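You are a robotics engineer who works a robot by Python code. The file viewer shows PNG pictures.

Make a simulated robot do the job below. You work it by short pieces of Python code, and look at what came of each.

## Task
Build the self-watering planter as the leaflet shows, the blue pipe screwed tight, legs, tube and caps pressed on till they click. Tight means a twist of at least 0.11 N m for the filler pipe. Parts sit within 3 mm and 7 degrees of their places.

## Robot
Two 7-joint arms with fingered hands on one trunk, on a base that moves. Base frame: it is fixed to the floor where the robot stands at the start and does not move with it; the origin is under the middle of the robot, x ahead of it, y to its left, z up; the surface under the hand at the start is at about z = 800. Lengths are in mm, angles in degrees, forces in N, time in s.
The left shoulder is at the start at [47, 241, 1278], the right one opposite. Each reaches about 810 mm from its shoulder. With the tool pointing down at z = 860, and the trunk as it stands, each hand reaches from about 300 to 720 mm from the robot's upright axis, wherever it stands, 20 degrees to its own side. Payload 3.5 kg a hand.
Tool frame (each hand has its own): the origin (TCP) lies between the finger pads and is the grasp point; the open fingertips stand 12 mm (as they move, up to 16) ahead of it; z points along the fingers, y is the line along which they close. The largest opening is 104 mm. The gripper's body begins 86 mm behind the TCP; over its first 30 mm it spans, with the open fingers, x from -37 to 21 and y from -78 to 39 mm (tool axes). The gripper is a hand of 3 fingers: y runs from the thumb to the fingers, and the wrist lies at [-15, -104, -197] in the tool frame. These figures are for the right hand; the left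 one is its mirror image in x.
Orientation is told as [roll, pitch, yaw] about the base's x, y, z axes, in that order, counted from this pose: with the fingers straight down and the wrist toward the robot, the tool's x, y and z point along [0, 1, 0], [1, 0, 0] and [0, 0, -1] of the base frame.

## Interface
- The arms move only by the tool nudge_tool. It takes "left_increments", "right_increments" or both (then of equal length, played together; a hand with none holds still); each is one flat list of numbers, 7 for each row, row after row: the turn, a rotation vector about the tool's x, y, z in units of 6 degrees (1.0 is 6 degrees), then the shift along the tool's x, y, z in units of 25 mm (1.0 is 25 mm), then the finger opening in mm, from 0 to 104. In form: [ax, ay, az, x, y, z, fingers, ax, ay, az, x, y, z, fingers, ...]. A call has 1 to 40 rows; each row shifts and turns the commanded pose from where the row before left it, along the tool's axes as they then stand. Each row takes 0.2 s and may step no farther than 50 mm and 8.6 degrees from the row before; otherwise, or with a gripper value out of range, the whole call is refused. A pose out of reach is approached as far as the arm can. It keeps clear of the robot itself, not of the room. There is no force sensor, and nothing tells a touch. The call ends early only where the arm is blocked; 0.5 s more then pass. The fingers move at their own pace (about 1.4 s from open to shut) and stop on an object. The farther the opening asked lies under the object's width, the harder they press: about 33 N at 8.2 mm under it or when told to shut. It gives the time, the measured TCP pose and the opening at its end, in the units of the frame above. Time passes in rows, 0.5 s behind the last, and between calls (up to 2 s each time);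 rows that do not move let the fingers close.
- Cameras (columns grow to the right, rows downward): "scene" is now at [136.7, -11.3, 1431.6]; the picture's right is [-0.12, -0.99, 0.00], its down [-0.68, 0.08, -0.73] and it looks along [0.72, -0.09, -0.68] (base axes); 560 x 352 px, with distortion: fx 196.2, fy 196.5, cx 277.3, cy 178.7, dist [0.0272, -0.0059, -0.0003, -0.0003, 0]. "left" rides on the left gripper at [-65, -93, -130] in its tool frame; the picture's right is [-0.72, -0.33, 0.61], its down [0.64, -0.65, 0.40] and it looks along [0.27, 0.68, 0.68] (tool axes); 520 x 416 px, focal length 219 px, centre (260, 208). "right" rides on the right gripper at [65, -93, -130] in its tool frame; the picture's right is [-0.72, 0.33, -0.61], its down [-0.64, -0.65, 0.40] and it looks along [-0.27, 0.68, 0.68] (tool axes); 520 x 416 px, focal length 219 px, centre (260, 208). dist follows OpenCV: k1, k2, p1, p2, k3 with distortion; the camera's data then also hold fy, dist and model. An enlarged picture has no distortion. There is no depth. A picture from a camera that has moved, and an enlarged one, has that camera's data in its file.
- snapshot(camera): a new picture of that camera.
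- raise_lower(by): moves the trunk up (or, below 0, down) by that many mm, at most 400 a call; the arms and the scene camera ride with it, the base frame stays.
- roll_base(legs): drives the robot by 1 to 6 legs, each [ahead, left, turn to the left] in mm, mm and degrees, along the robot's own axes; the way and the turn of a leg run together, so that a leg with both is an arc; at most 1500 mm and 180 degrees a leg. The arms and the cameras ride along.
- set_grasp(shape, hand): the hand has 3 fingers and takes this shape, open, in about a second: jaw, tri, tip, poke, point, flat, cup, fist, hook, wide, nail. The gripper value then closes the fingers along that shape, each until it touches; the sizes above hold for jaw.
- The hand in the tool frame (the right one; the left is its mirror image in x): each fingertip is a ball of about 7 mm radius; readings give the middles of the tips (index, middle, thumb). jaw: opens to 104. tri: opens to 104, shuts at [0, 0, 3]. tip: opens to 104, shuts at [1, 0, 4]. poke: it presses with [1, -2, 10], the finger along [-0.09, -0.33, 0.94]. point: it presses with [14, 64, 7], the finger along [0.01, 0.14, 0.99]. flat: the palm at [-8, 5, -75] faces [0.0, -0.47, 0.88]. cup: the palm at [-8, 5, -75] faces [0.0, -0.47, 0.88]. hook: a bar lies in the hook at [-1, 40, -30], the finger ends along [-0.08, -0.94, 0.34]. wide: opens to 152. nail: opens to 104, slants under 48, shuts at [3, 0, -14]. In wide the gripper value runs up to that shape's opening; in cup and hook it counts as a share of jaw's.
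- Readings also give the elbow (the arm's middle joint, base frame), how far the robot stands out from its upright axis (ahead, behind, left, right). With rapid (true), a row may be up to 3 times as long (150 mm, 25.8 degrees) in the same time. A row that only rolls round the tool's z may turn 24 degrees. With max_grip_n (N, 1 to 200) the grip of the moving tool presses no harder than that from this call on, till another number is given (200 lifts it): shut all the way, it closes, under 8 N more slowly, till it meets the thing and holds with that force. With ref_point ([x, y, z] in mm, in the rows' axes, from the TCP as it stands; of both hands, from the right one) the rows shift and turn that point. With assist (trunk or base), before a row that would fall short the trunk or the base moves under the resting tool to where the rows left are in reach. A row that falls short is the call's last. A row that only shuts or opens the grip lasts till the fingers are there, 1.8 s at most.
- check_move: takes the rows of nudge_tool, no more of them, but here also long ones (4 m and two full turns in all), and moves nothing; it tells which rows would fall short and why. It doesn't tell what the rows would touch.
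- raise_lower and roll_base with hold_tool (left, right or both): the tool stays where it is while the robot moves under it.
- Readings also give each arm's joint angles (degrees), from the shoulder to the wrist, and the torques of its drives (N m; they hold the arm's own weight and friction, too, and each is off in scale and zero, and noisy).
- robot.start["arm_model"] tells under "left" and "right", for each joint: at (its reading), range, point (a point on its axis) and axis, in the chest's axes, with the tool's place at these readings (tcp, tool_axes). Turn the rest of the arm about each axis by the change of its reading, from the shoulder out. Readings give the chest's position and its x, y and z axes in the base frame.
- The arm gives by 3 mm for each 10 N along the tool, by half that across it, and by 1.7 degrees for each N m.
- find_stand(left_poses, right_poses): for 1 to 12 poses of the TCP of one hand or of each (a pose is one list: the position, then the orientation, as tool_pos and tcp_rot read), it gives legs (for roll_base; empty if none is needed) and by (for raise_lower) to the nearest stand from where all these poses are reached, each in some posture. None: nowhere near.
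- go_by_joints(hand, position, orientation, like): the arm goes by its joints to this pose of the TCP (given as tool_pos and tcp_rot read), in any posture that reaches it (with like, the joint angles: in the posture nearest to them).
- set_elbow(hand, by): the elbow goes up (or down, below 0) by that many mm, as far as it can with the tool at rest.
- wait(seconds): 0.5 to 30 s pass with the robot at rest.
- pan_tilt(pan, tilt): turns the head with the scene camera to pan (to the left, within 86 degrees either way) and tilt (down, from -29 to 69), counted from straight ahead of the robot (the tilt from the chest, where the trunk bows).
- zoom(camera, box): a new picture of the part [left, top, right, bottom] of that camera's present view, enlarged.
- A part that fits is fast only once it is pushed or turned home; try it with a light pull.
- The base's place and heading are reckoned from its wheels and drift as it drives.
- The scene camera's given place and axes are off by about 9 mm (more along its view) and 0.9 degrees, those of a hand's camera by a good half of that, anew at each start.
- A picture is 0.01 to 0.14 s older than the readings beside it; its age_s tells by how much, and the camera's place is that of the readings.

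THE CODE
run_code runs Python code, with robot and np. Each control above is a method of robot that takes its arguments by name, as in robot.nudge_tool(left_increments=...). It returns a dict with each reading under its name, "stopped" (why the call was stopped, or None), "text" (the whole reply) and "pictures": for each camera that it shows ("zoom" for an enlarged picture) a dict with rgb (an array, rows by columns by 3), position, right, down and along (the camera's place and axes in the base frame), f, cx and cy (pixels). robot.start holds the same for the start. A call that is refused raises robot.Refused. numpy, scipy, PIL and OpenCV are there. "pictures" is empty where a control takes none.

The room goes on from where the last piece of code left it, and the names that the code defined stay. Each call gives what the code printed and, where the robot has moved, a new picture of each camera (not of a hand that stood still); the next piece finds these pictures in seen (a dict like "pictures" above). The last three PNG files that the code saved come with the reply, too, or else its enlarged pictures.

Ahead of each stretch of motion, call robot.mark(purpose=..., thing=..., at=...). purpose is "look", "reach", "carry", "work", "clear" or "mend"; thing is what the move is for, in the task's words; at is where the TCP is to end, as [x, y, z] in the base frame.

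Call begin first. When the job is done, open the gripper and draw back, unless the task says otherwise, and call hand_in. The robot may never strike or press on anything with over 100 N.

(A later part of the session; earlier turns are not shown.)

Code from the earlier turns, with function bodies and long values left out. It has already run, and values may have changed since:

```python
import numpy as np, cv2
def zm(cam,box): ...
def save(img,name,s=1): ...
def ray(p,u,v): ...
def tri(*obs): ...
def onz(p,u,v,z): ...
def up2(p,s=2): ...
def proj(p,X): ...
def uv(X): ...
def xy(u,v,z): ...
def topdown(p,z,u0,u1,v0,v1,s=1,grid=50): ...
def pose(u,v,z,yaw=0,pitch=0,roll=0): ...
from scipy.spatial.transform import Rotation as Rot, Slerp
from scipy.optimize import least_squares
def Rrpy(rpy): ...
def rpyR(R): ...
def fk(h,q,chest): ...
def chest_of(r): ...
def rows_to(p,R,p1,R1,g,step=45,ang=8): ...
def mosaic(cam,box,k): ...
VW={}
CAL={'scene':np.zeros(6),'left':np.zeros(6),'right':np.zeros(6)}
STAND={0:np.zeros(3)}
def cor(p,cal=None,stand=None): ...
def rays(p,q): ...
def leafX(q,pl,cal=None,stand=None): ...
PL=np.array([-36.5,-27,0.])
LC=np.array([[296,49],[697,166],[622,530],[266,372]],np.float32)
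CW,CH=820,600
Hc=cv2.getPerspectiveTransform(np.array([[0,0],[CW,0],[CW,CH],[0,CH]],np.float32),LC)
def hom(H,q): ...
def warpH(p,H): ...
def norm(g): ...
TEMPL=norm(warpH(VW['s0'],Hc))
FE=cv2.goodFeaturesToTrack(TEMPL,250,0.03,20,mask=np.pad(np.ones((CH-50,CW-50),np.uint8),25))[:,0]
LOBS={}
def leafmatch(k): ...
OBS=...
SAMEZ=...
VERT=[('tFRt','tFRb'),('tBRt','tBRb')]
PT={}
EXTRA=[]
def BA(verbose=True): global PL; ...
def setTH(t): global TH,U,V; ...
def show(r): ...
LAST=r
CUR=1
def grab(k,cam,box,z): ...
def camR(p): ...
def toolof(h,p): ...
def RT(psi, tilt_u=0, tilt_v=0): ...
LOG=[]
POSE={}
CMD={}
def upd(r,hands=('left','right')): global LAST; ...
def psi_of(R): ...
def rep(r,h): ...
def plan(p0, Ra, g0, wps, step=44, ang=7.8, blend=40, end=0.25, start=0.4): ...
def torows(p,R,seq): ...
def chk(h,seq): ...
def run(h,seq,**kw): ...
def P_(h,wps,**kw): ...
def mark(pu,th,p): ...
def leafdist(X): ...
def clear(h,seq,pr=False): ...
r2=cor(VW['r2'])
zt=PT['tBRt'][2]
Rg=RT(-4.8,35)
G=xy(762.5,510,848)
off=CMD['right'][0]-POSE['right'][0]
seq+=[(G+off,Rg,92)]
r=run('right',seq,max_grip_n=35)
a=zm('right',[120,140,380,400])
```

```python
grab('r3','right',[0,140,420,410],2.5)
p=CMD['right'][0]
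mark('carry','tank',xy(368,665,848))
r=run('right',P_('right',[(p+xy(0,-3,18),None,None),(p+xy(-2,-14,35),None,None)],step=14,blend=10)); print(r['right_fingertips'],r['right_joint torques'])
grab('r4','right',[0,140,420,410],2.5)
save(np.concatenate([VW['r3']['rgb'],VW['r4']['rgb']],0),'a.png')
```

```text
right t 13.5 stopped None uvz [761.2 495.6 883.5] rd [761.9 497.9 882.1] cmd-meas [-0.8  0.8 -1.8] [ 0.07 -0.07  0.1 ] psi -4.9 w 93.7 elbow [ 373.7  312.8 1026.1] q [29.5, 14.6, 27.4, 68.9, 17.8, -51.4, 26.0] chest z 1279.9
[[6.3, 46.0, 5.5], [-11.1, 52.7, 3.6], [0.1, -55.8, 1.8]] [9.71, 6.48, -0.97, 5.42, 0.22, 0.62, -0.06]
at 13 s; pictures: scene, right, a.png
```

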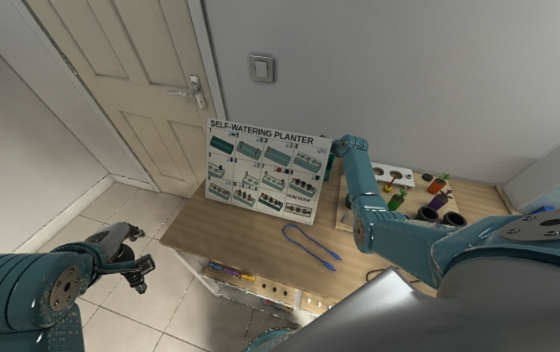

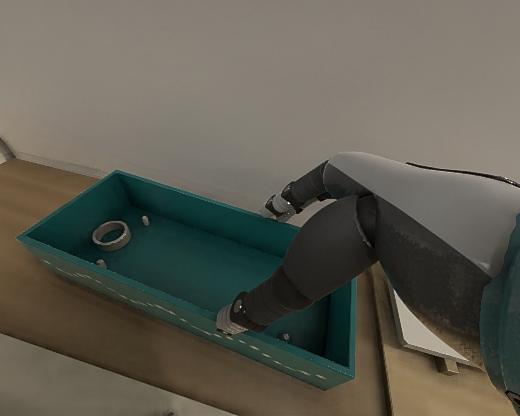

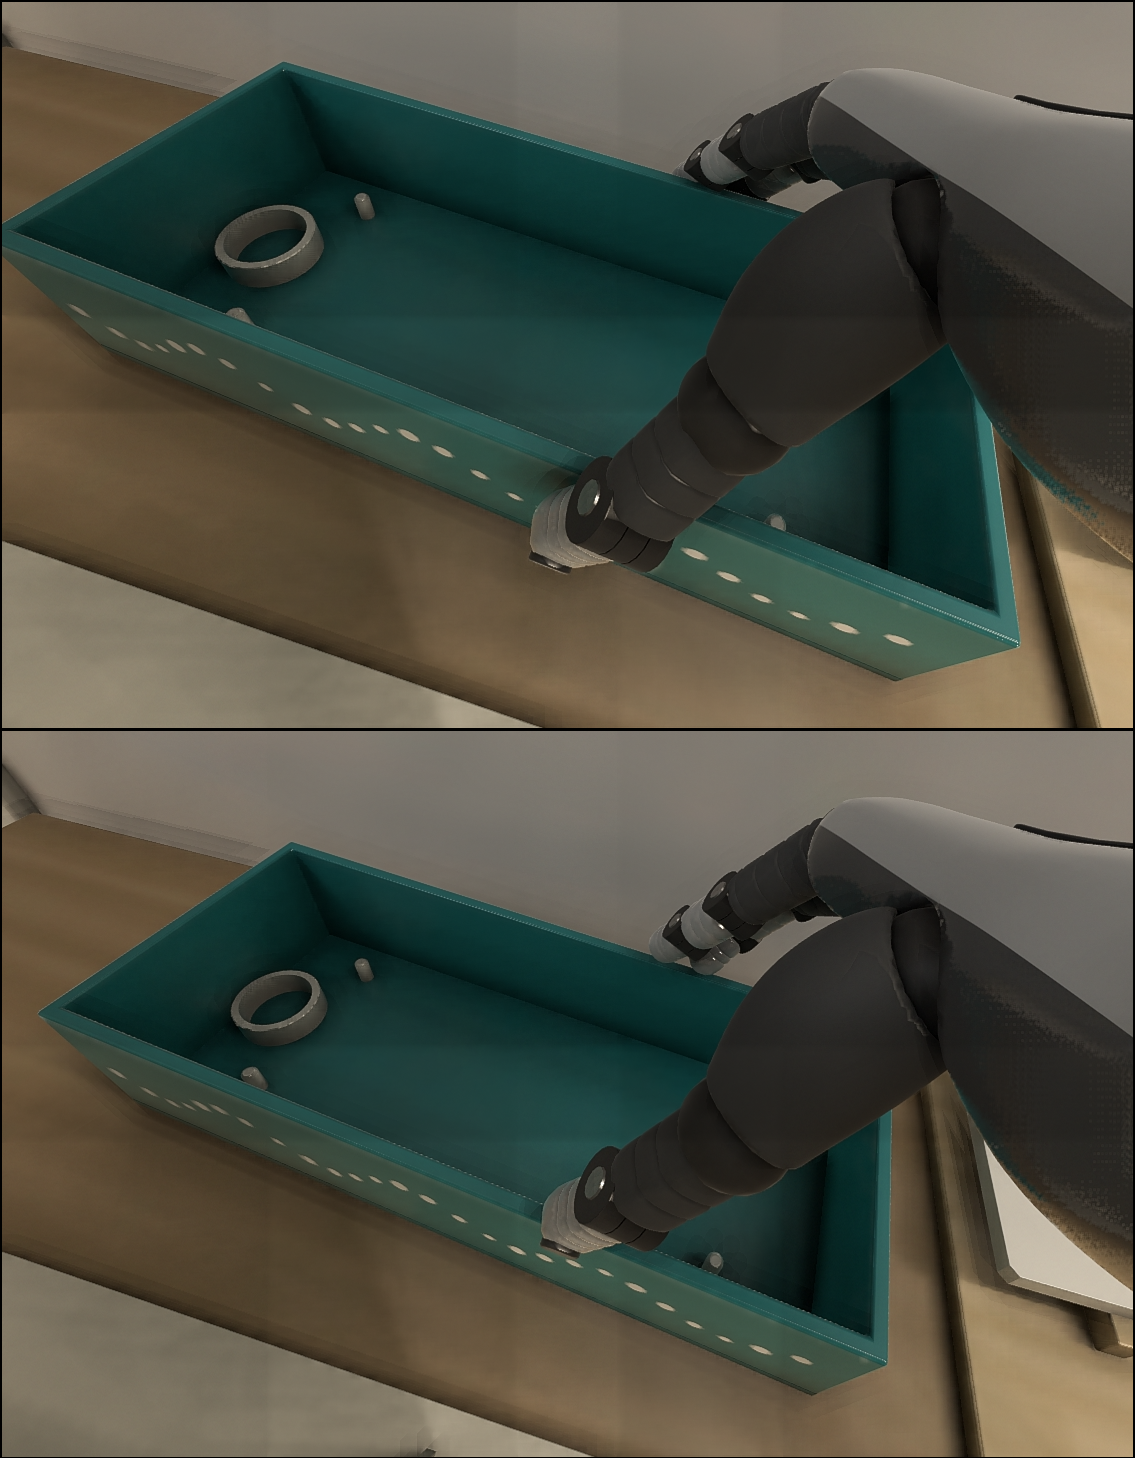

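```python
h3=VW['r3']['rgb'].shape[0]; r3=cor(VW['r3']); r4=cor(VW['r4']); print(h3)
print('before',uv(PT['tFRt']),uv(PT['tBLt']),uv(PT['tFRb']),uv(PT['pinBL0']))
print('r3',uv(onz(r3,1021,645,zt)),uv(onz(r3,283,62,zt)),uv(onz(r3,897,681,800.4)),uv(onz(r3,361,198,814.2)))
print('r4',uv(onz(r4,888,1364-h3,zt)),uv(onz(r4,291,843-h3,zt)),uv(onz(r4,815,1394-h3,800.4)),uv(onz(r4,361,963-h3,814.2)),'FL',uv(onz(r4,38,1014-h3,zt)))
def Jac(h,q,ch):
    p,R,_=fk(h,q,ch); J=np.zeros((6,7))
    for i in range(7):
        q2=np.array(q,float); q2[i]+=.01; p2,R2,_=fk(h,q2,ch); J[:3,i]=(p2-p)/1000/np.radians(.01); J[3:,i]=Rot.from_matrix(R2@R.T).as_rotvec()/np.radians(.01)
    return J
J=Jac('right',LAST['right_joint angles'],chest_of(LAST))
dt=np.array([7.6, 2.69, -1.78, 3.7, 0.16, -0.29, -0.09])-np.array([9.71, 6.48, -0.97, 5.42, 0.22, 0.62, -0.06])
w=np.linalg.lstsq(J.T,dt,rcond=None)[0]; print('force of arm on tank when gripped (uvz)',uv(w[:3]),w[3:].round(2))
```

```text
729
before [700.8 419.6 861.5] [831.1 687.6 861.4] [701.  419.2 800.4] [808.9 651.5 814.2]
r3 [700.6 418.9 861.4] [830.3 685.6 861.4] [700.4 418.4 800.4] [808.6 649.1 814.2]
r4 [700.4 417.8 861.4] [832.6 687.4 861.4] [700.7 417.2 800.4] [810.1 650.  814.2] FL [724.  696.2 861.4]
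force of arm on tank when gripped (uvz) [-5.6  3.6 -3.2] [-0.41 -0.12 -1.14]
at 13 s; pictures: none, as the robot has not moved
```

```python
grab('s3','scene',[285,125,378,235],6)
a,b=VW['s2'],VW['s3']; s=a['f']/b['f']
M=np.array([[s,0,a['cx']+s*(.5-b['cx'])-.5],[0,s,a['cy']+s*(.5-b['cy'])-.5]])
B=cv2.warpAffine(b['rgb'],M,(a['rgb'].shape[1],a['rgb'].shape[0]),flags=cv2.INTER_CUBIC); A=a['rgb']
def sh(x,y,r=10):
    g1=cv2.cvtColor(A,cv2.COLOR_RGB2GRAY).astype(np.float32); g2=cv2.cvtColor(B,cv2.COLOR_RGB2GRAY).astype(np.float32)
    m=cv2.matchTemplate(g2[y-r-8:y+r+9,x-r-8:x+r+9],g1[y-r:y+r+1,x-r:x+r+1],cv2.TM_CCOEFF_NORMED); j,i=np.unravel_index(m[1:-1,1:-1].argmax(),(15,15)); j+=1;i+=1
    return round(i-8+.5*(m[j,i-1]-m[j,i+1])/(m[j,i-1]-2*m[j,i]+m[j,i+1]),2),round(j-8+.5*(m[j-1,i]-m[j+1,i])/(m[j-1,i]-2*m[j,i]+m[j+1,i]),2),round(float(m[j,i]),2)
print('dot',sh(841,417,6),'corner',sh(851,453),'leaflet',sh(788,436),sh(762,503),sh(824,276),'leg',sh(960,658,16))
save(np.concatenate([A[260:490,780:960],B[260:490,780:960]],1),'a.png',3)
```

```text
dot (np.float64(-0.42), np.float64(1.01), 0.98) corner (np.float64(-0.11), np.float64(0.98), 0.99) leaflet (np.float64(0.14), np.float64(0.09), 0.97) (np.float64(0.11), np.float64(0.01), 0.99) (np.float64(0.24), np.float64(-0.2), 0.93) leg (np.float64(-0.33), np.float64(-0.43), 0.95)
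at 13 s; pictures: a.png
```

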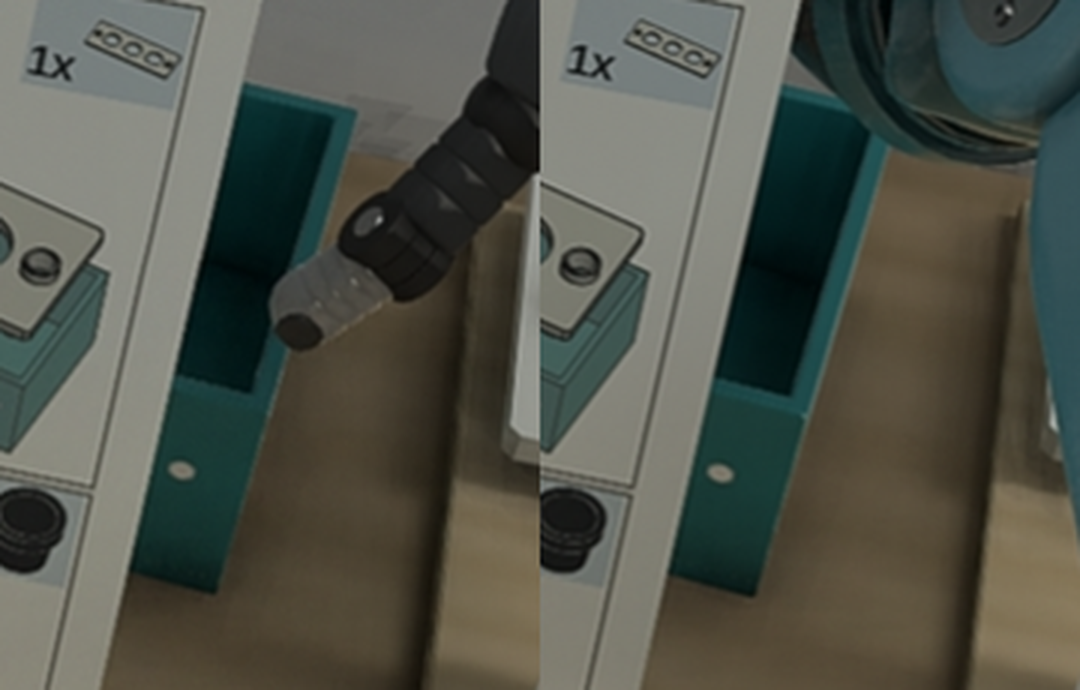

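```python
def intool(k,h='right'):
    p=VW[k] if isinstance(k,str) else k; t,R=toolof(h,p); c=cor(p,stand={p['stand']:np.zeros(3)}); q=dict(c)
    q.update(position=R.T@(c['position']-t),right=R.T@c['right'],down=R.T@c['down'],along=R.T@c['along']); return q
def onx(p,u,v,x):
    o,d=ray(p,u,v); return (o+d*(x-o[0])/d[0]).round(1)
t3=intool('r3'); print(t3['position'])
print('thumb IP',onx(t3,591,497,9),'index DIP',onx(t3,697,160,13),'PIP',onx(t3,735,130,14))
img=VW['r3']['rgb'].copy()
for X in [[7.0, 62.1, 0.6], [-11.2, 61.9, 2.4], [-0.4, -63.9, -1.1]]:
    q=proj(t3,X); d=(np.array(X)-t3['position'])@t3['along']; cv2.circle(img,(int(q[0]),int(q[1])),int(7/d*t3['f']),(255,0,0),1)
save(np.concatenate([img[400:640,480:760],img[50:290,620:900]],1),'a.png',2.5)
t,R=toolof('right',VW['r3'])
for a,b in [(PT['tFRt'],xy(724,696.2,861.4)),(PT['tBRt'],PT['tBLt'])]:
    a=R.T@(a-t);b=R.T@(b-t)
    print([ (a+(b-a)*(x-a[0])/(b[0]-a[0])).round(1) for x in (-11,0,6)])
a=zm('scene',[60,205,170,310]); save(a['rgb'],'b.png',2)
```

```text
[  67.32930797 -100.02184609 -127.52818556]
thumb IP [  9.  -64.1 -22.5] index DIP [ 13.   57.8 -11.5] PIP [ 14.   57.8 -31.8]
[array([-11. , -56.1, -23.1]), array([  0. , -56.2, -15.4]), array([  6. , -56.2, -11.2])]
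[array([-11. ,  51.7, -22.4]), array([  0. ,  51.6, -14.7]), array([  6. ,  51.6, -10.5])]
at 13 s; pictures: a.png, b.png
```

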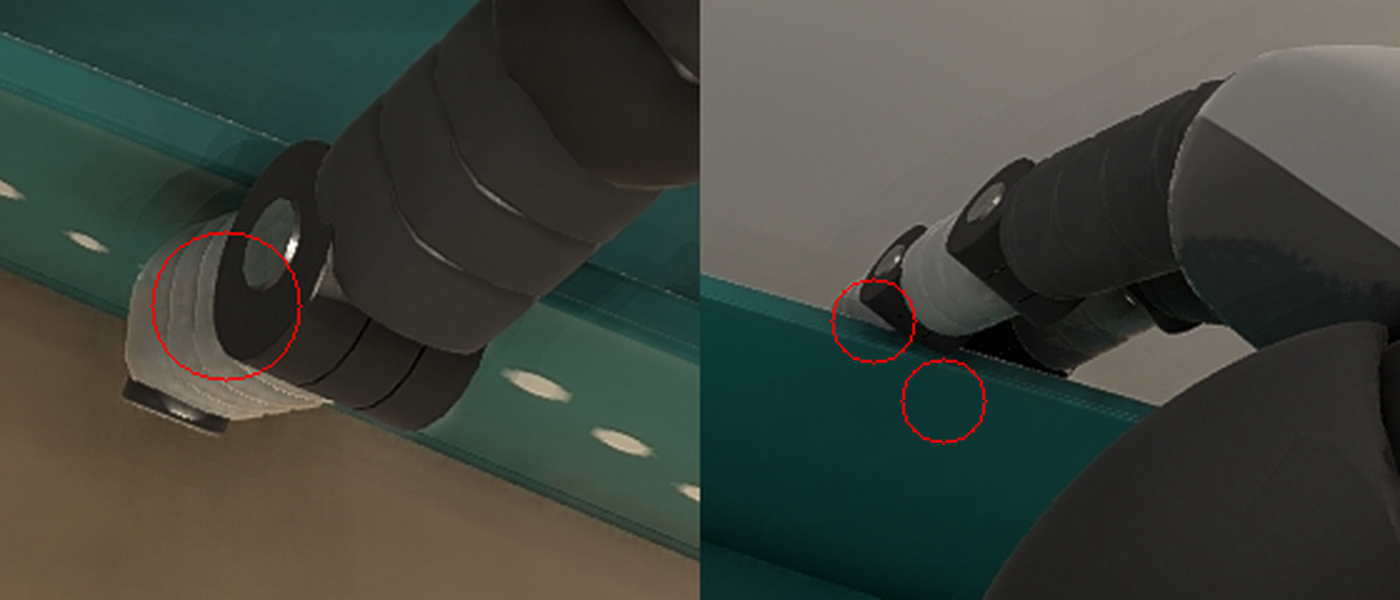

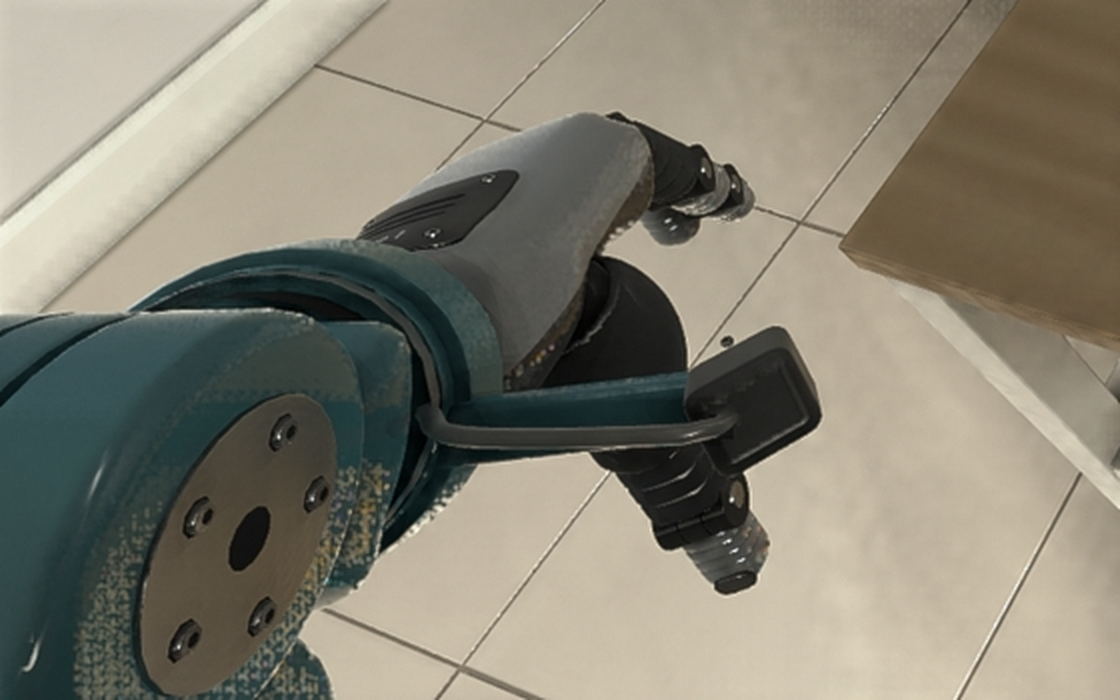

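```python
g=cv2.cvtColor(A,cv2.COLOR_RGB2GRAY); m=np.zeros_like(g); m[230:790,640:1120]=1
fe=cv2.goodFeaturesToTrack(g,150,0.01,18,mask=m)[:,0].astype(int); img=cv2.resize(B[200:800,600:1150],None,fx=2,fy=2)
for x,y in list(fe)+[(841,417),(851,453),(900,732),(990,447),(966,508),(1005,433)]:
    dx,dy,c=sh(x,y,8)
    if c>.95:
        cv2.arrowedLine(img,(2*(x-600),2*(y-200)),(int(2*(x-600)+40*dx),int(2*(y-200)+40*dy)),(255,0,0),2)
save(img,'a.png'); print(VW['s2']['position'],VW['s3']['position'],VW['s2']['along'],VW['s3']['along'])
```

```text
[ 373.2  305.4 1423.6] [ 373.2  305.4 1423.6] [ 0.6338 -0.2182 -0.742 ] [ 0.6338 -0.2182 -0.742 ]
at 13 s; pictures: a.png
```

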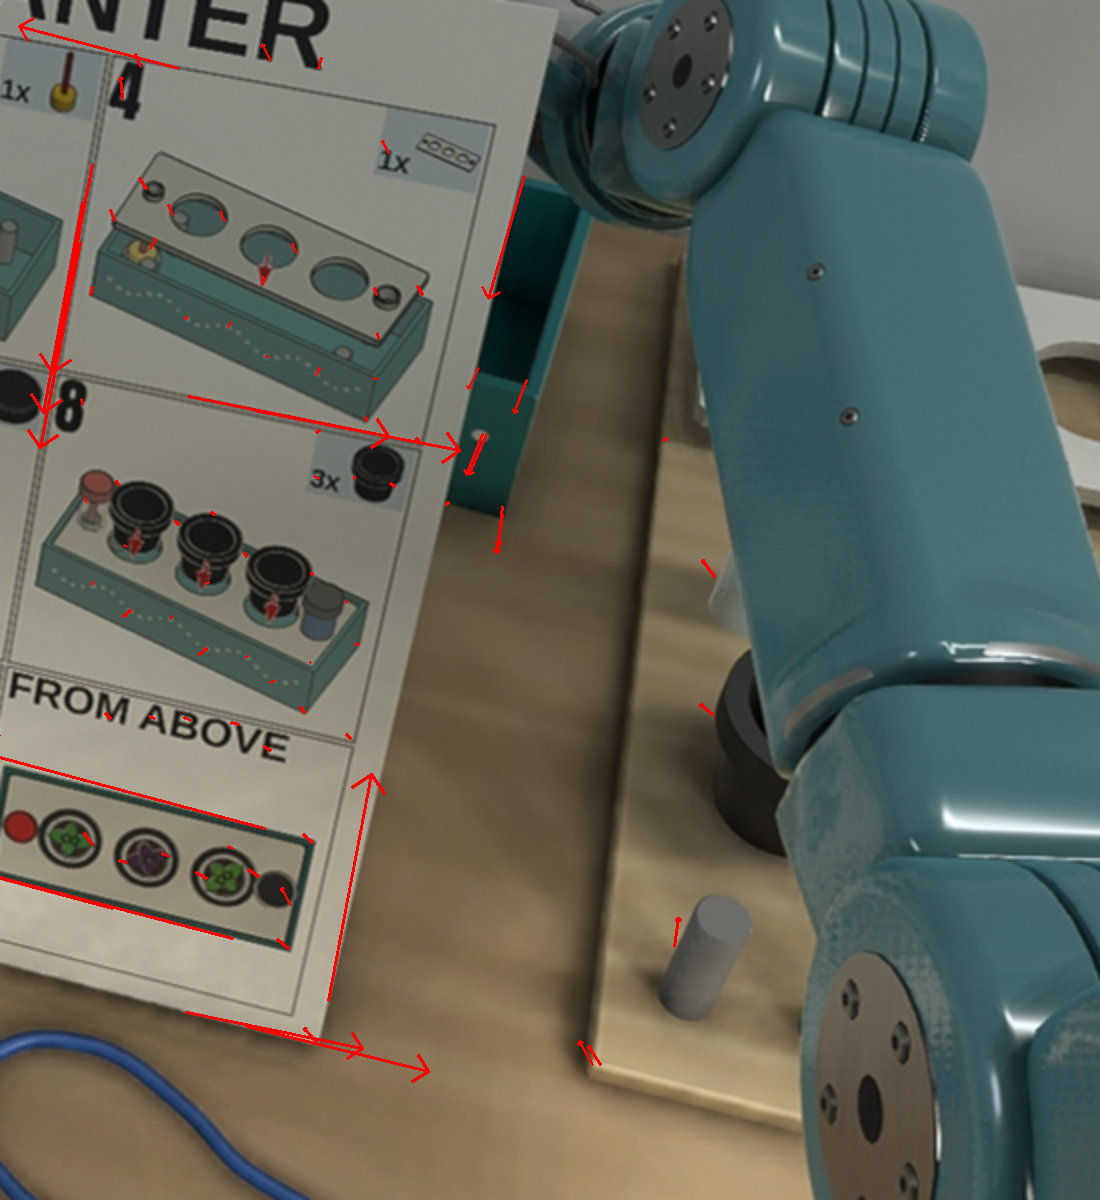

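```python
def Z1(cam,c,k=6):
    W,H=(560,350) if cam=='scene' else (520,416); IW,IH=(560,352) if cam=='scene' else (520,416)
    x=np.clip(c[0],W/k/2,IW-W/k/2); y=np.clip(c[1],H/k/2,IH-H/k/2)
    p=zm(cam,[x-W/k/2,y-H/k/2,x+W/k/2,y+H/k/2]); p['cam']=cam; p['stand']=CUR; return p
def circ(img,p,X,r,col=(255,0,0)):
    X=np.array(X,float); d=X-p['position']; n=d/np.linalg.norm(d); a=np.cross(n,[0.1,0.2,1]); a/=np.linalg.norm(a); b=np.cross(n,a)
    for t in np.linspace(0,2*np.pi,40,endpoint=False):
        q=proj(p,X+r*(np.cos(t)*a+np.sin(t)*b)); cv2.circle(img,(int(q[0]),int(q[1])),1,col,-1)
ims=[]
for h,cs in [('right',[(280,205),(232,318)]),('left',[(235,205),(292,340)])]:
    row=[]
    for j,c in enumerate(cs):
        k=h[0]+'f%d'%j; VW[k]=Z1(h,c); t=intool(k,h); img=VW[k]['rgb'].copy()
        for X in LAST[h+'_fingertips']: circ(img,t,X,7)
        row.append(img)
    ims.append(np.concatenate(row,1))
save(np.concatenate(ims,0),'a.png',1.3); print(LAST['right_fingertips'],LAST['left_fingertips'])
```

```text
[[6.3, 46.0, 5.5], [-11.1, 52.7, 3.6], [0.1, -55.8, 1.8]] [[-5.6, 58.1, 3.5], [10.5, 59.0, 3.6], [-0.2, -59.2, 2.6]]
at 13 s; pictures: a.png
```

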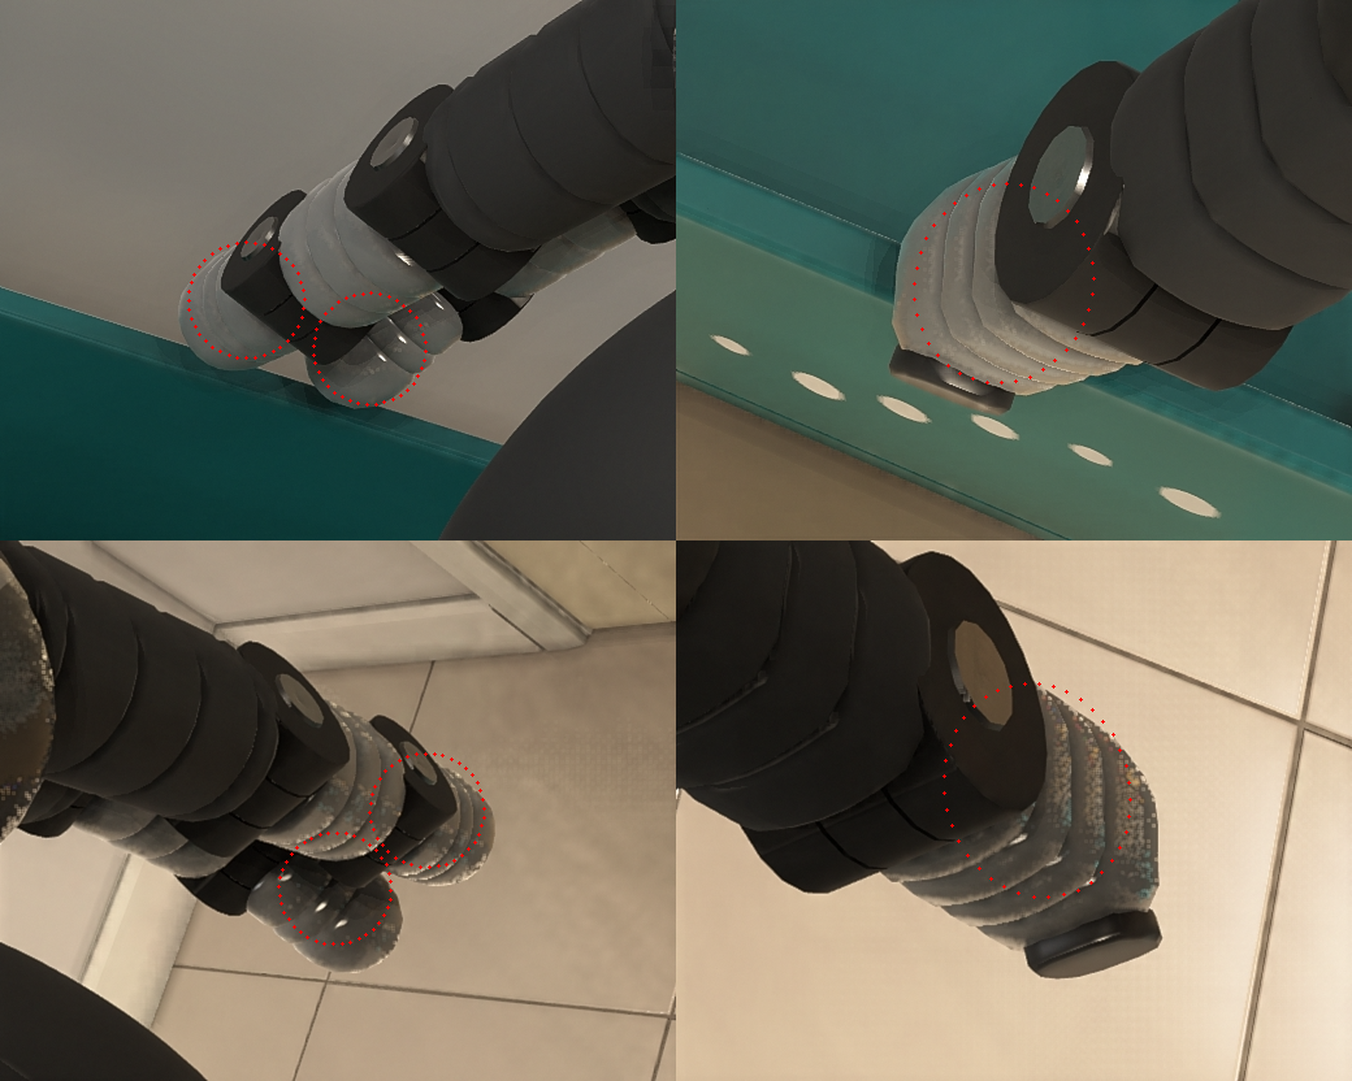

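```python
G=xy(762.8,516,852.5); off=xy(-0.6,0.8,-1.6)
p=CMD['right'][0]
seq=[(p,Rg,126)]+plan(p,Rg,126,[(G+off,Rg,126)],step=18); seq+=[(G+off,Rg,126),(G+off,Rg,0),(G+off,Rg,0),(G+off,Rg,0)]
clear('right',seq)
mark('mend','tank',G)
r=run('right',seq,max_grip_n=45); print(r['right_fingertips'],r['right_joint torques'])
def fing(h='right',cs=[(285,200),(232,335)]):
    row=[Z1(h,c,5)['rgb'] for c in cs]; return np.concatenate(row,1)
save(fing(),'a.png',1.2)
```

```text
min leaflet dist finger,thumb,knuckle,cam,wrist [231 139 218  51  60]
right t 17.3 stopped None uvz [763.2 513.6 855.4] rd [765.2 514.9 856.9] cmd-meas [-1.   3.2 -4.5] [-0.12  0.37  0.43] psi -5.2 w 98.2 elbow [ 377.9  325.2 1029.9] q [31.9, 13.5, 26.3, 60.4, 16.9, -43.8, 25.2] chest z 1278.8
[[7.0, 60.0, 2.2], [-11.6, 58.8, 4.8], [0.4, -61.1, 0.8]] [7.84, 3.44, -2.14, 2.98, 0.14, -0.2, -0.24]
at 17 s; pictures: scene, right, a.png
```

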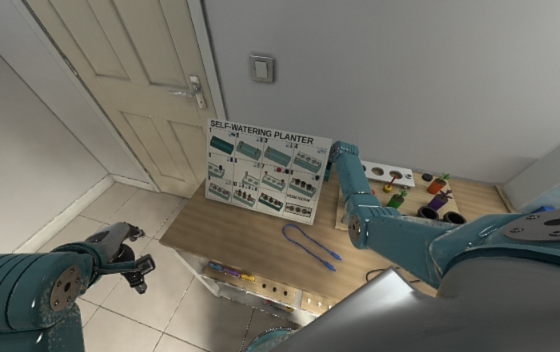

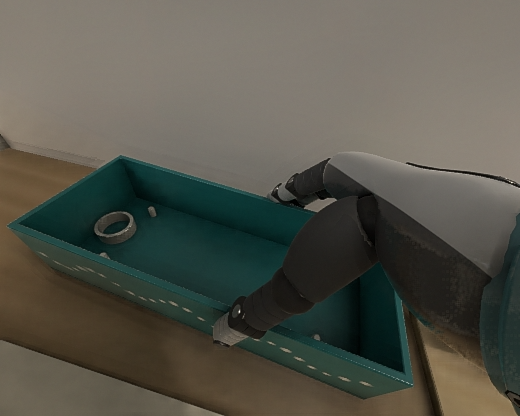

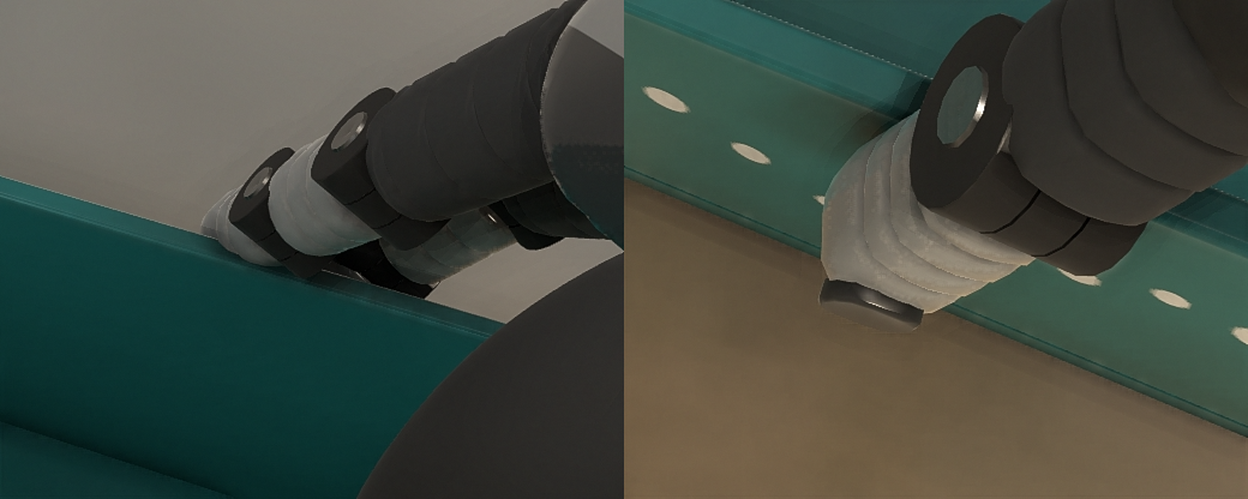

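```python
grab('r5','right',[0,140,420,410],2.5)
p=CMD['right'][0]
mark('carry','tank',xy(368,665,852))
r=run('right',P_('right',[(p+xy(0,-3,5),None,None),(p+xy(0,-4,20),None,None)],step=5,blend=3)); print(r['right_fingertips'],r['right_joint torques'])
grab('r6','right',[0,140,420,410],2.5)
save(np.concatenate([VW['r5']['rgb'],VW['r6']['rgb']],0),'a.png',.8)
```

```text
right t 19.1 stopped None uvz [765.5 512.1 875.1] rd [766.  512.3 874.3] cmd-meas [-3.3  0.7 -4.2] [0.02 0.31 0.15] psi -5.0 w 19.3 elbow [ 381.8  321.5 1033.5] q [31.7, 13.9, 26.5, 64.4, 16.4, -48.0, 26.2] chest z 1279.5
[[2.3, 9.7, 0.7], [-9.9, 10.5, 0.0], [1.2, 3.1, -5.0]] [8.95, 4.02, -1.86, 5.34, 0.6, 0.04, -0.02]
at 20 s; pictures: scene, right, a.png
```

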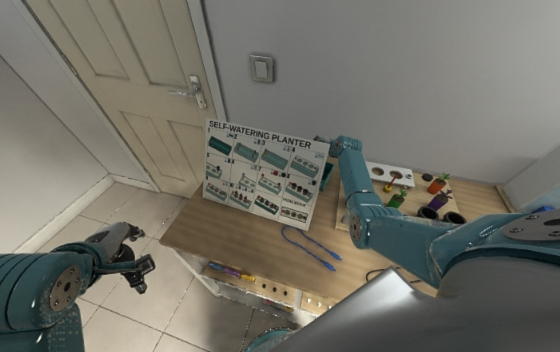

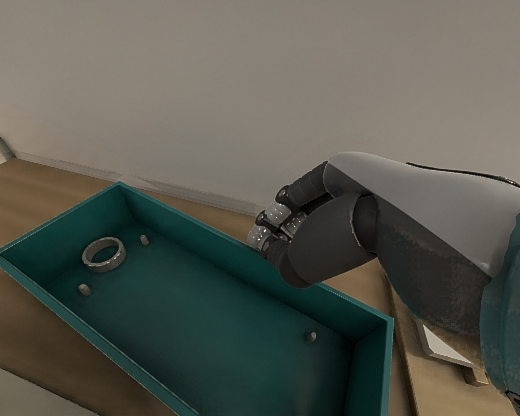

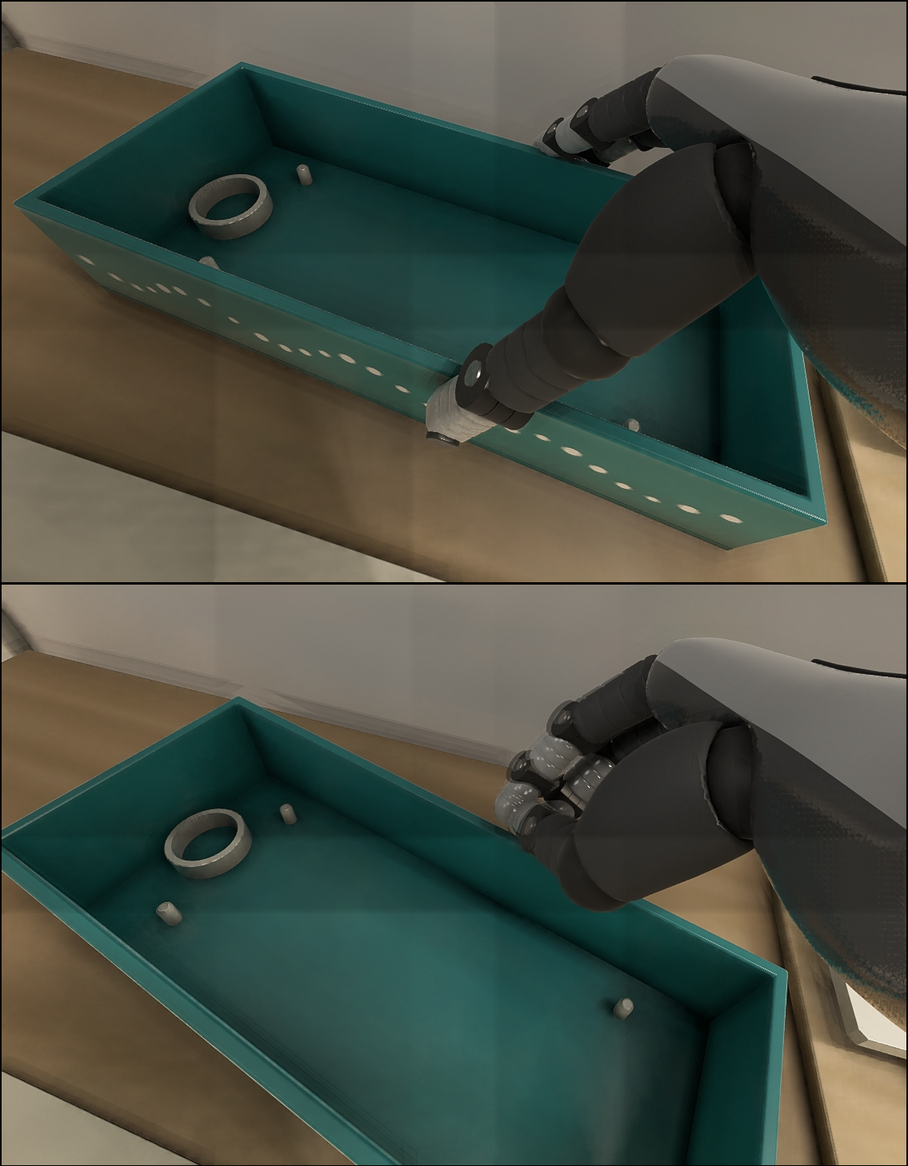

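```python
grab('s4','scene',[180,112,420,260],5)
s4=cor(VW['s4']); save(s4['rgb'],'a.png')
r6=cor(VW['r6']); h6=VW['r5']['rgb'].shape[0]
for n,q in dict(BL=(238,697),BR=(788,972),FLedge=(2,838),F1=(5,856),F2=(355,1163)).items(): print(n,uv(onz(r6,q[0]/.8,q[1]/.8-h6,861.4)))
print('foot edge',[uv(onz(r6,q[0]/.8,q[1]/.8-h6,803)) for q in [(2,1072),(195,1163)]])
a=Z1('right',(275,240),4); b=Z1('right',(380,360),2.5); save(np.concatenate([a['rgb'],b['rgb']],1),'b.png',1.2)
```

```text
BL [813.  678.9 861.4]
BR [745.7 407.2 861.4]
FLedge [712.8 699.7 861.4]
F1 [707.3 691.4 861.4]
F2 [663.5 530.3 861.4]
foot edge [array([655. , 675.8, 803. ]), array([650.7, 592.4, 803. ])]
at 26 s; pictures: a.png, b.png
```

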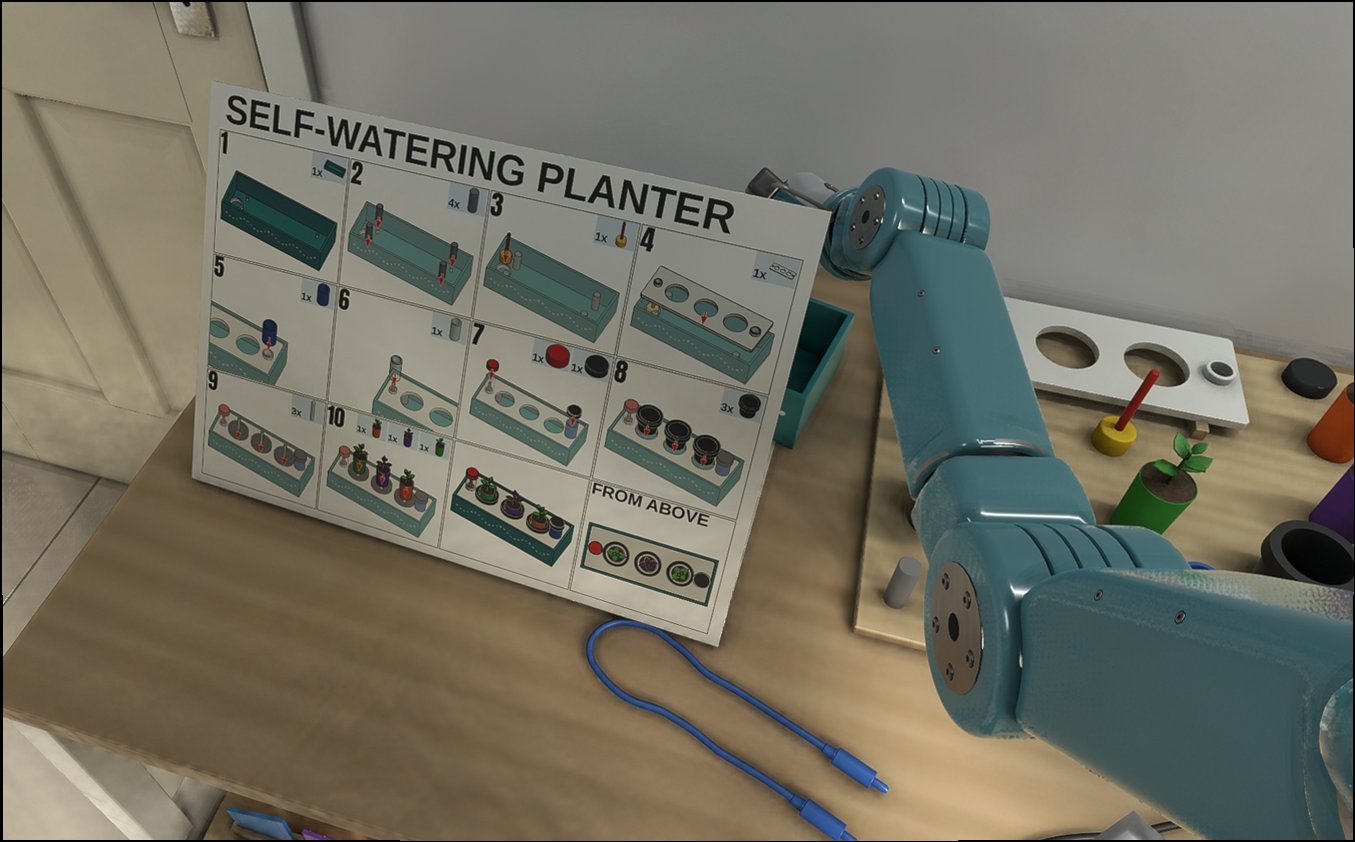

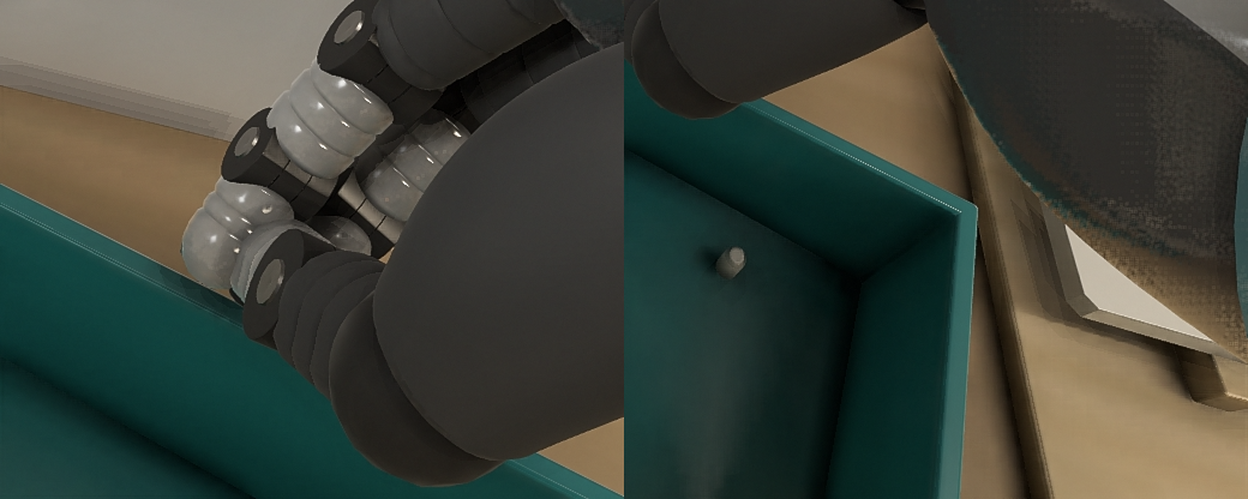

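```python
LEAF={0:np.zeros(3),1:np.array([-10,8,-3.3])}; EP=1
for k in VW: VW[k].setdefault('ep',0)
for k in ['s4','r6']: VW[k]['ep']=1
LREF=xy(480,650,0)
def leafT(X,e):
    Rs=Rot.from_euler('z',e[2],degrees=True).as_matrix(); return (X-LREF)@Rs.T+LREF+np.array([e[0],e[1],0])
def grab(k,cam,box,z):
    VW[k]=mosaic(cam,box,z); VW[k]['stand']=CUR; VW[k]['ep']=EP; return VW[k]
def leafmatch(k,quiet=False):
    p=cor(VW[k]); c=np.array([[0,0],[CW,0],[CW,CH],[0,CH],[CW/2,CH/2],[CW*.8,CH*.8],[CW*.2,CH*.8],[CW*.8,CH*.2]],float)
    X=leafT(leafX(hom(Hc,c),PL),LEAF[p['ep']]); Rm=np.stack([p['right'],p['down'],p['along']]); K=np.array([[p['f'],0,p['cx']],[0,p['f'],p['cy']],[0,0,1]])
    Y=(X-p['position'])@Rm.T@K.T; A=[]
    for (a,b),y in zip(c,Y): A+=[np.r_[0,0,0,-y[2]*np.r_[a,b,1],y[1]*np.r_[a,b,1]],np.r_[y[2]*np.r_[a,b,1],0,0,0,-y[0]*np.r_[a,b,1]]]
    H=np.linalg.svd(np.array(A))[2][-1].reshape(3,3)
    for it,(sr,th) in enumerate([(60,4),(12,1.5),(4,0.8)]):
        w=norm(warpH(p,H)); src=[];dst=[]; r=20 if it==0 else 16
        for x,y in FE.astype(int):
            t=TEMPL[y-r:y+r+1,x-r:x+r+1]; x0,y0=max(0,x-r-sr),max(0,y-r-sr); ww=w[y0:y+r+sr+1,x0:x+r+sr+1]
            m=cv2.matchTemplate(ww,t,cv2.TM_CCOEFF_NORMED); j,i=np.unravel_index(m.argmax(),m.shape)
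            if m[j,i]>(.7 if it==0 else .85) and 0<i<m.shape[1]-1 and 0<j<m.shape[0]-1:
                dx=.5*(m[j,i-1]-m[j,i+1])/(m[j,i-1]-2*m[j,i]+m[j,i+1]); dy=.5*(m[j-1,i]-m[j+1,i])/(m[j-1,i]-2*m[j,i]+m[j+1,i])
                src.append([x+.5,y+.5]); dst.append([x0+i+r+dx+.5,y0+j+r+dy+.5])
        if len(src)<12: print(k,'no leaflet match',len(src)); return
        src=np.array(src);dst=np.array(dst); H2,m=cv2.findHomography(src,dst,cv2.RANSAC,th); m=m[:,0]>0
        obs=hom(H,dst[m]); H=H@H2
    LOBS[k]=(hom(Hc,src[m]),obs); print(k,'leaflet pts',m.sum(),'rms',np.sqrt(((hom(H,src[m])-obs)**2).mean()).round(2))
leafmatch('s4')
FOBS=[('right','rf0',[6.3,46,5.5],238/1.3,311/1.3),('right','rf0',[-11.1,52.7,3.6],367/1.3,349/1.3),('right','rf1',[0.1,-55.8,1.8],992/1.3-520,297/1.3),
      ('left','lf0',[-5.6,58.1,3.5],436/1.3,828/1.3-416),('left','lf0',[10.5,59,3.6],345/1.3,915/1.3-416),('left','lf1',[-0.2,-59.2,2.6],1062/1.3-520,842/1.3-416)]
def BA(verbose=True):
    global PL
    names=list(OBS); st=[s for s in STAND if s!=CUR]; ep=[e for e in LEAF if e!=0]
    for n in names:
        if n not in PT: PT[n]=tri(*[(cor(VW[k]),u,v) for k,u,v in OBS[n]])[0]
    x0=np.concatenate([CAL['scene'],CAL['left'],CAL['right'],PL]+[STAND[s] for s in st]+[LEAF[e] for e in ep]+[PT[n] for n in names])
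    def unp(x):
        cal={'scene':x[:6],'left':x[6:12],'right':x[12:18]}; sd={CUR:np.zeros(3)}; lf={0:np.zeros(3)}; o=21
        for s in st: sd[s]=x[o:o+3]; o+=3
        for e in ep: lf[e]=x[o:o+3]; o+=3
        return cal,x[18:21],sd,lf,{n:x[o+3*i:o+3*i+3] for i,n in enumerate(names)}
    used=set(LOBS)|{k for n in names for k,_,_ in OBS[n]}|{f[1] for f in FOBS}
    FX=[(lambda t:t[0]+t[1]@np.array(X))(toolof(h,VW[k])) for h,k,X,u,v in FOBS]
    def res(x,rep=False):
        cal,pl,sd,lf,pt=unp(x); C={k:cor(VW[k],cal,sd) for k in used}; r=[]
        r+=[cal['scene']/[6,6,9,.6,.6,.6],cal['left']/[3.5,3.5,5,.45,.45,.45],cal['right']/[3.5,3.5,5,.45,.45,.45]]+[sd[s]/[30,30,2] for s in st]+[lf[e]/100 for e in ep]
        for k,(a,b) in LOBS.items():
            X=leafT(leafX(a,pl,cal,sd),lf[VW[k]['ep']]); p=C[k]; e=(proj(p,X)-b)*(((X-p['position'])@p['along'])/p['f'])[:,None]
            r.append(e.ravel()/0.2*np.sqrt(6/len(a)))
            if rep: print(k,'leaf mean',e.mean(0).round(2),'rms',np.sqrt((e**2).mean()).round(2))
        for (h,k,_,u,v),X in zip(FOBS,FX):
            p=C[k]; e=(proj(p,X)-[u,v])*((X-p['position'])@p['along'])/p['f']; r.append(e/.6)
            if rep: print('tip',k,e.round(1),end='; ')
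        for n in names:
            es=[]
            for k,u,v in OBS[n]:
                p=C[k]; e=(proj(p,pt[n])-[u,v])*((pt[n]-p['position'])@p['along'])/p['f']; r.append(e/0.5); es.append(round(float(np.linalg.norm(e)),1))
            if rep: print(n,uv(pt[n]),es)
        for g in SAMEZ: z=np.array([pt[n][2] for n in g]); r.append((z-z.mean())/.3)
        for a,b in VERT: r.append((pt[a]-pt[b])[:2]/.3)
        for f in EXTRA: r.append(f(cal,sd,pt))
        return np.concatenate(r)
    s=least_squares(res,x0,loss='soft_l1',f_scale=2,x_scale='jac',max_nfev=40)
    cal,pl,sd,lf,pt=unp(s.x); CAL.update(cal); STAND.update(sd); PT.update(pt); LEAF.update(lf); PL=pl
    cov=np.sqrt(np.diag(np.linalg.inv(s.jac.T@s.jac)))
    if verbose: res(s.x,True)
    for i,k in enumerate(['scene','left','right']): print(k,CAL[k].round(2),'+-',cov[6*i:6*i+6].round(2))
    print('plane',PL.round(2),'stands',{k:v.round(2) for k,v in STAND.items()},'leaf',{k:v.round(2) for k,v in LEAF.items()})
BA(False)
LCX=leafT(leafX(LC,PL),LEAF[EP]); print('was',[uv(x) for x in leafX(LC,PL)]); print('now',[uv(x) for x in LCX])
def leafdist(X):
    o=LCX[3]; a=LCX[2]-o; b=LCX[0]-o; s=np.clip((X-o)@a/(a@a),0,1); t=np.clip((X-o)@b/(b@b),0,1); return round(float(np.linalg.norm(X-o-s*a-t*b)))
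Rp=RT(-13.9,25,20); G=xy(775,536,831)
print('wrist',uv(G+Rp@[-15,-104,-197]),'cam',uv(G+Rp@[65,-93,-130]),'knuckle',uv(G+Rp@[0,55,-55]),'dist',np.linalg.norm(G+Rp@[-15,-104,-197]-xy(212,274,1279)))
print(robot.check_move(right_increments=torows(*CMD['right'],[(G,Rp,30)]))['text'])
```

```text
s4 leaflet pts 246 rms 0.05
scene [-2.43  3.37 -2.59 -0.08  0.3   0.33] +- [0.68 0.71 0.53 0.06 0.06 0.04]
left [ 1.09 -4.88  1.09  0.15  0.19 -0.11] +- [0.36 0.52 0.65 0.08 0.04 0.05]
right [-4.01  3.16 -2.7   0.85  0.48 -0.01] +- [0.41 0.32 0.72 0.04 0.07 0.03]
plane [-36.01 -29.93  12.35] stands {0: array([-2.74, -4.03, -0.03]), 1: array([0., 0., 0.])} leaf {0: array([0., 0., 0.]), 1: array([-4.63, 17.03, -3.27])}
was [array([ 626.8,  864.9, 1063.8]), array([ 626.9,  446.9, 1064.2]), array([479.9, 447.6, 808.8]), array([476.9, 866.8, 803.5])]
now [array([ 625.1,  867.3, 1063.8]), array([ 601.3,  449.9, 1064.2]), array([454.6, 459. , 808.8]), array([475.5, 877.6, 803.5])]
wrist [ 719.9  439.6 1024.7] cam [731.8 540.3 998. ] knuckle [840.1 505.6 860.8] dist 591.6256191498871
right hand would fall short: row 1 (row 1: the arm is stretched; short by 6.0 mm and 2.0 degrees; the last pose is in reach with the trunk moved by -100.0 mm; with assist the robot looks for a place from which the rows are in reach)
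right fingertips at the last pose, as now bent (base frame): [[951.0, -23.0, 833.0], [942.0, -35.0, 823.0], [945.0, -30.0, 835.0]]
at 28 s; pictures: scene
```

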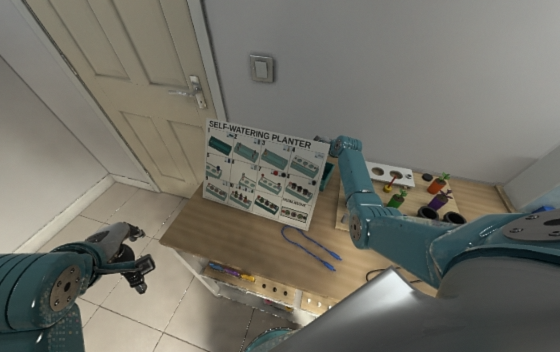

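```python
Rp=RT(-13.9,27,17); G=xy(774,532,832); pre=G+xy(-3,-12,52)
p=CMD['right'][0]
seq=P_('right',[(p+xy(2,0,16),None,0),(pre,Rp,36)],step=14,ang=5,blend=6)
full=seq+plan(pre,Rp,36,[(G,Rp,36)]); clear('right',full); chk('right',full)
carry=plan(G,Rp,0,[(G+xy(0,-10,100),None,None),(xy(760,270,935),RT(-8,27,17),None),(xy(450,275,905),RT(0,27,17),None),(xy(410,690,880),None,None),(xy(403,700,832),None,None)],blend=50,step=70)
chk('right',full[::2]+carry)
mark('mend','tank',G)
r=run('right',seq); print(r['right_fingertips'])
grab('r7','right',[0,140,420,416],2.5); save(VW['r7']['rgb'],'a.png')
```

```text
min leaflet dist finger,thumb,knuckle,cam,wrist [239 204 245  76  76]
11 rows: every row is in reach
24 rows: every row is in reach
right t 32.3 stopped None uvz [770.7 519.6 885. ] rd [772.  520.  885.7] cmd-meas [ 0.3  0.4 -1. ] [-0.01 -0.27 -0.09] psi -5.9 w 34.7 elbow [ 436.   343.4 1090.9] q [47.2, 18.8, 23.1, 46.9, 10.7, -62.4, 31.1] chest z 1279.5
[[6.0, 25.0, 3.2], [-11.2, 25.6, 4.1], [0.6, -26.0, 2.8]]
at 32 s; pictures: scene, right, a.png
```

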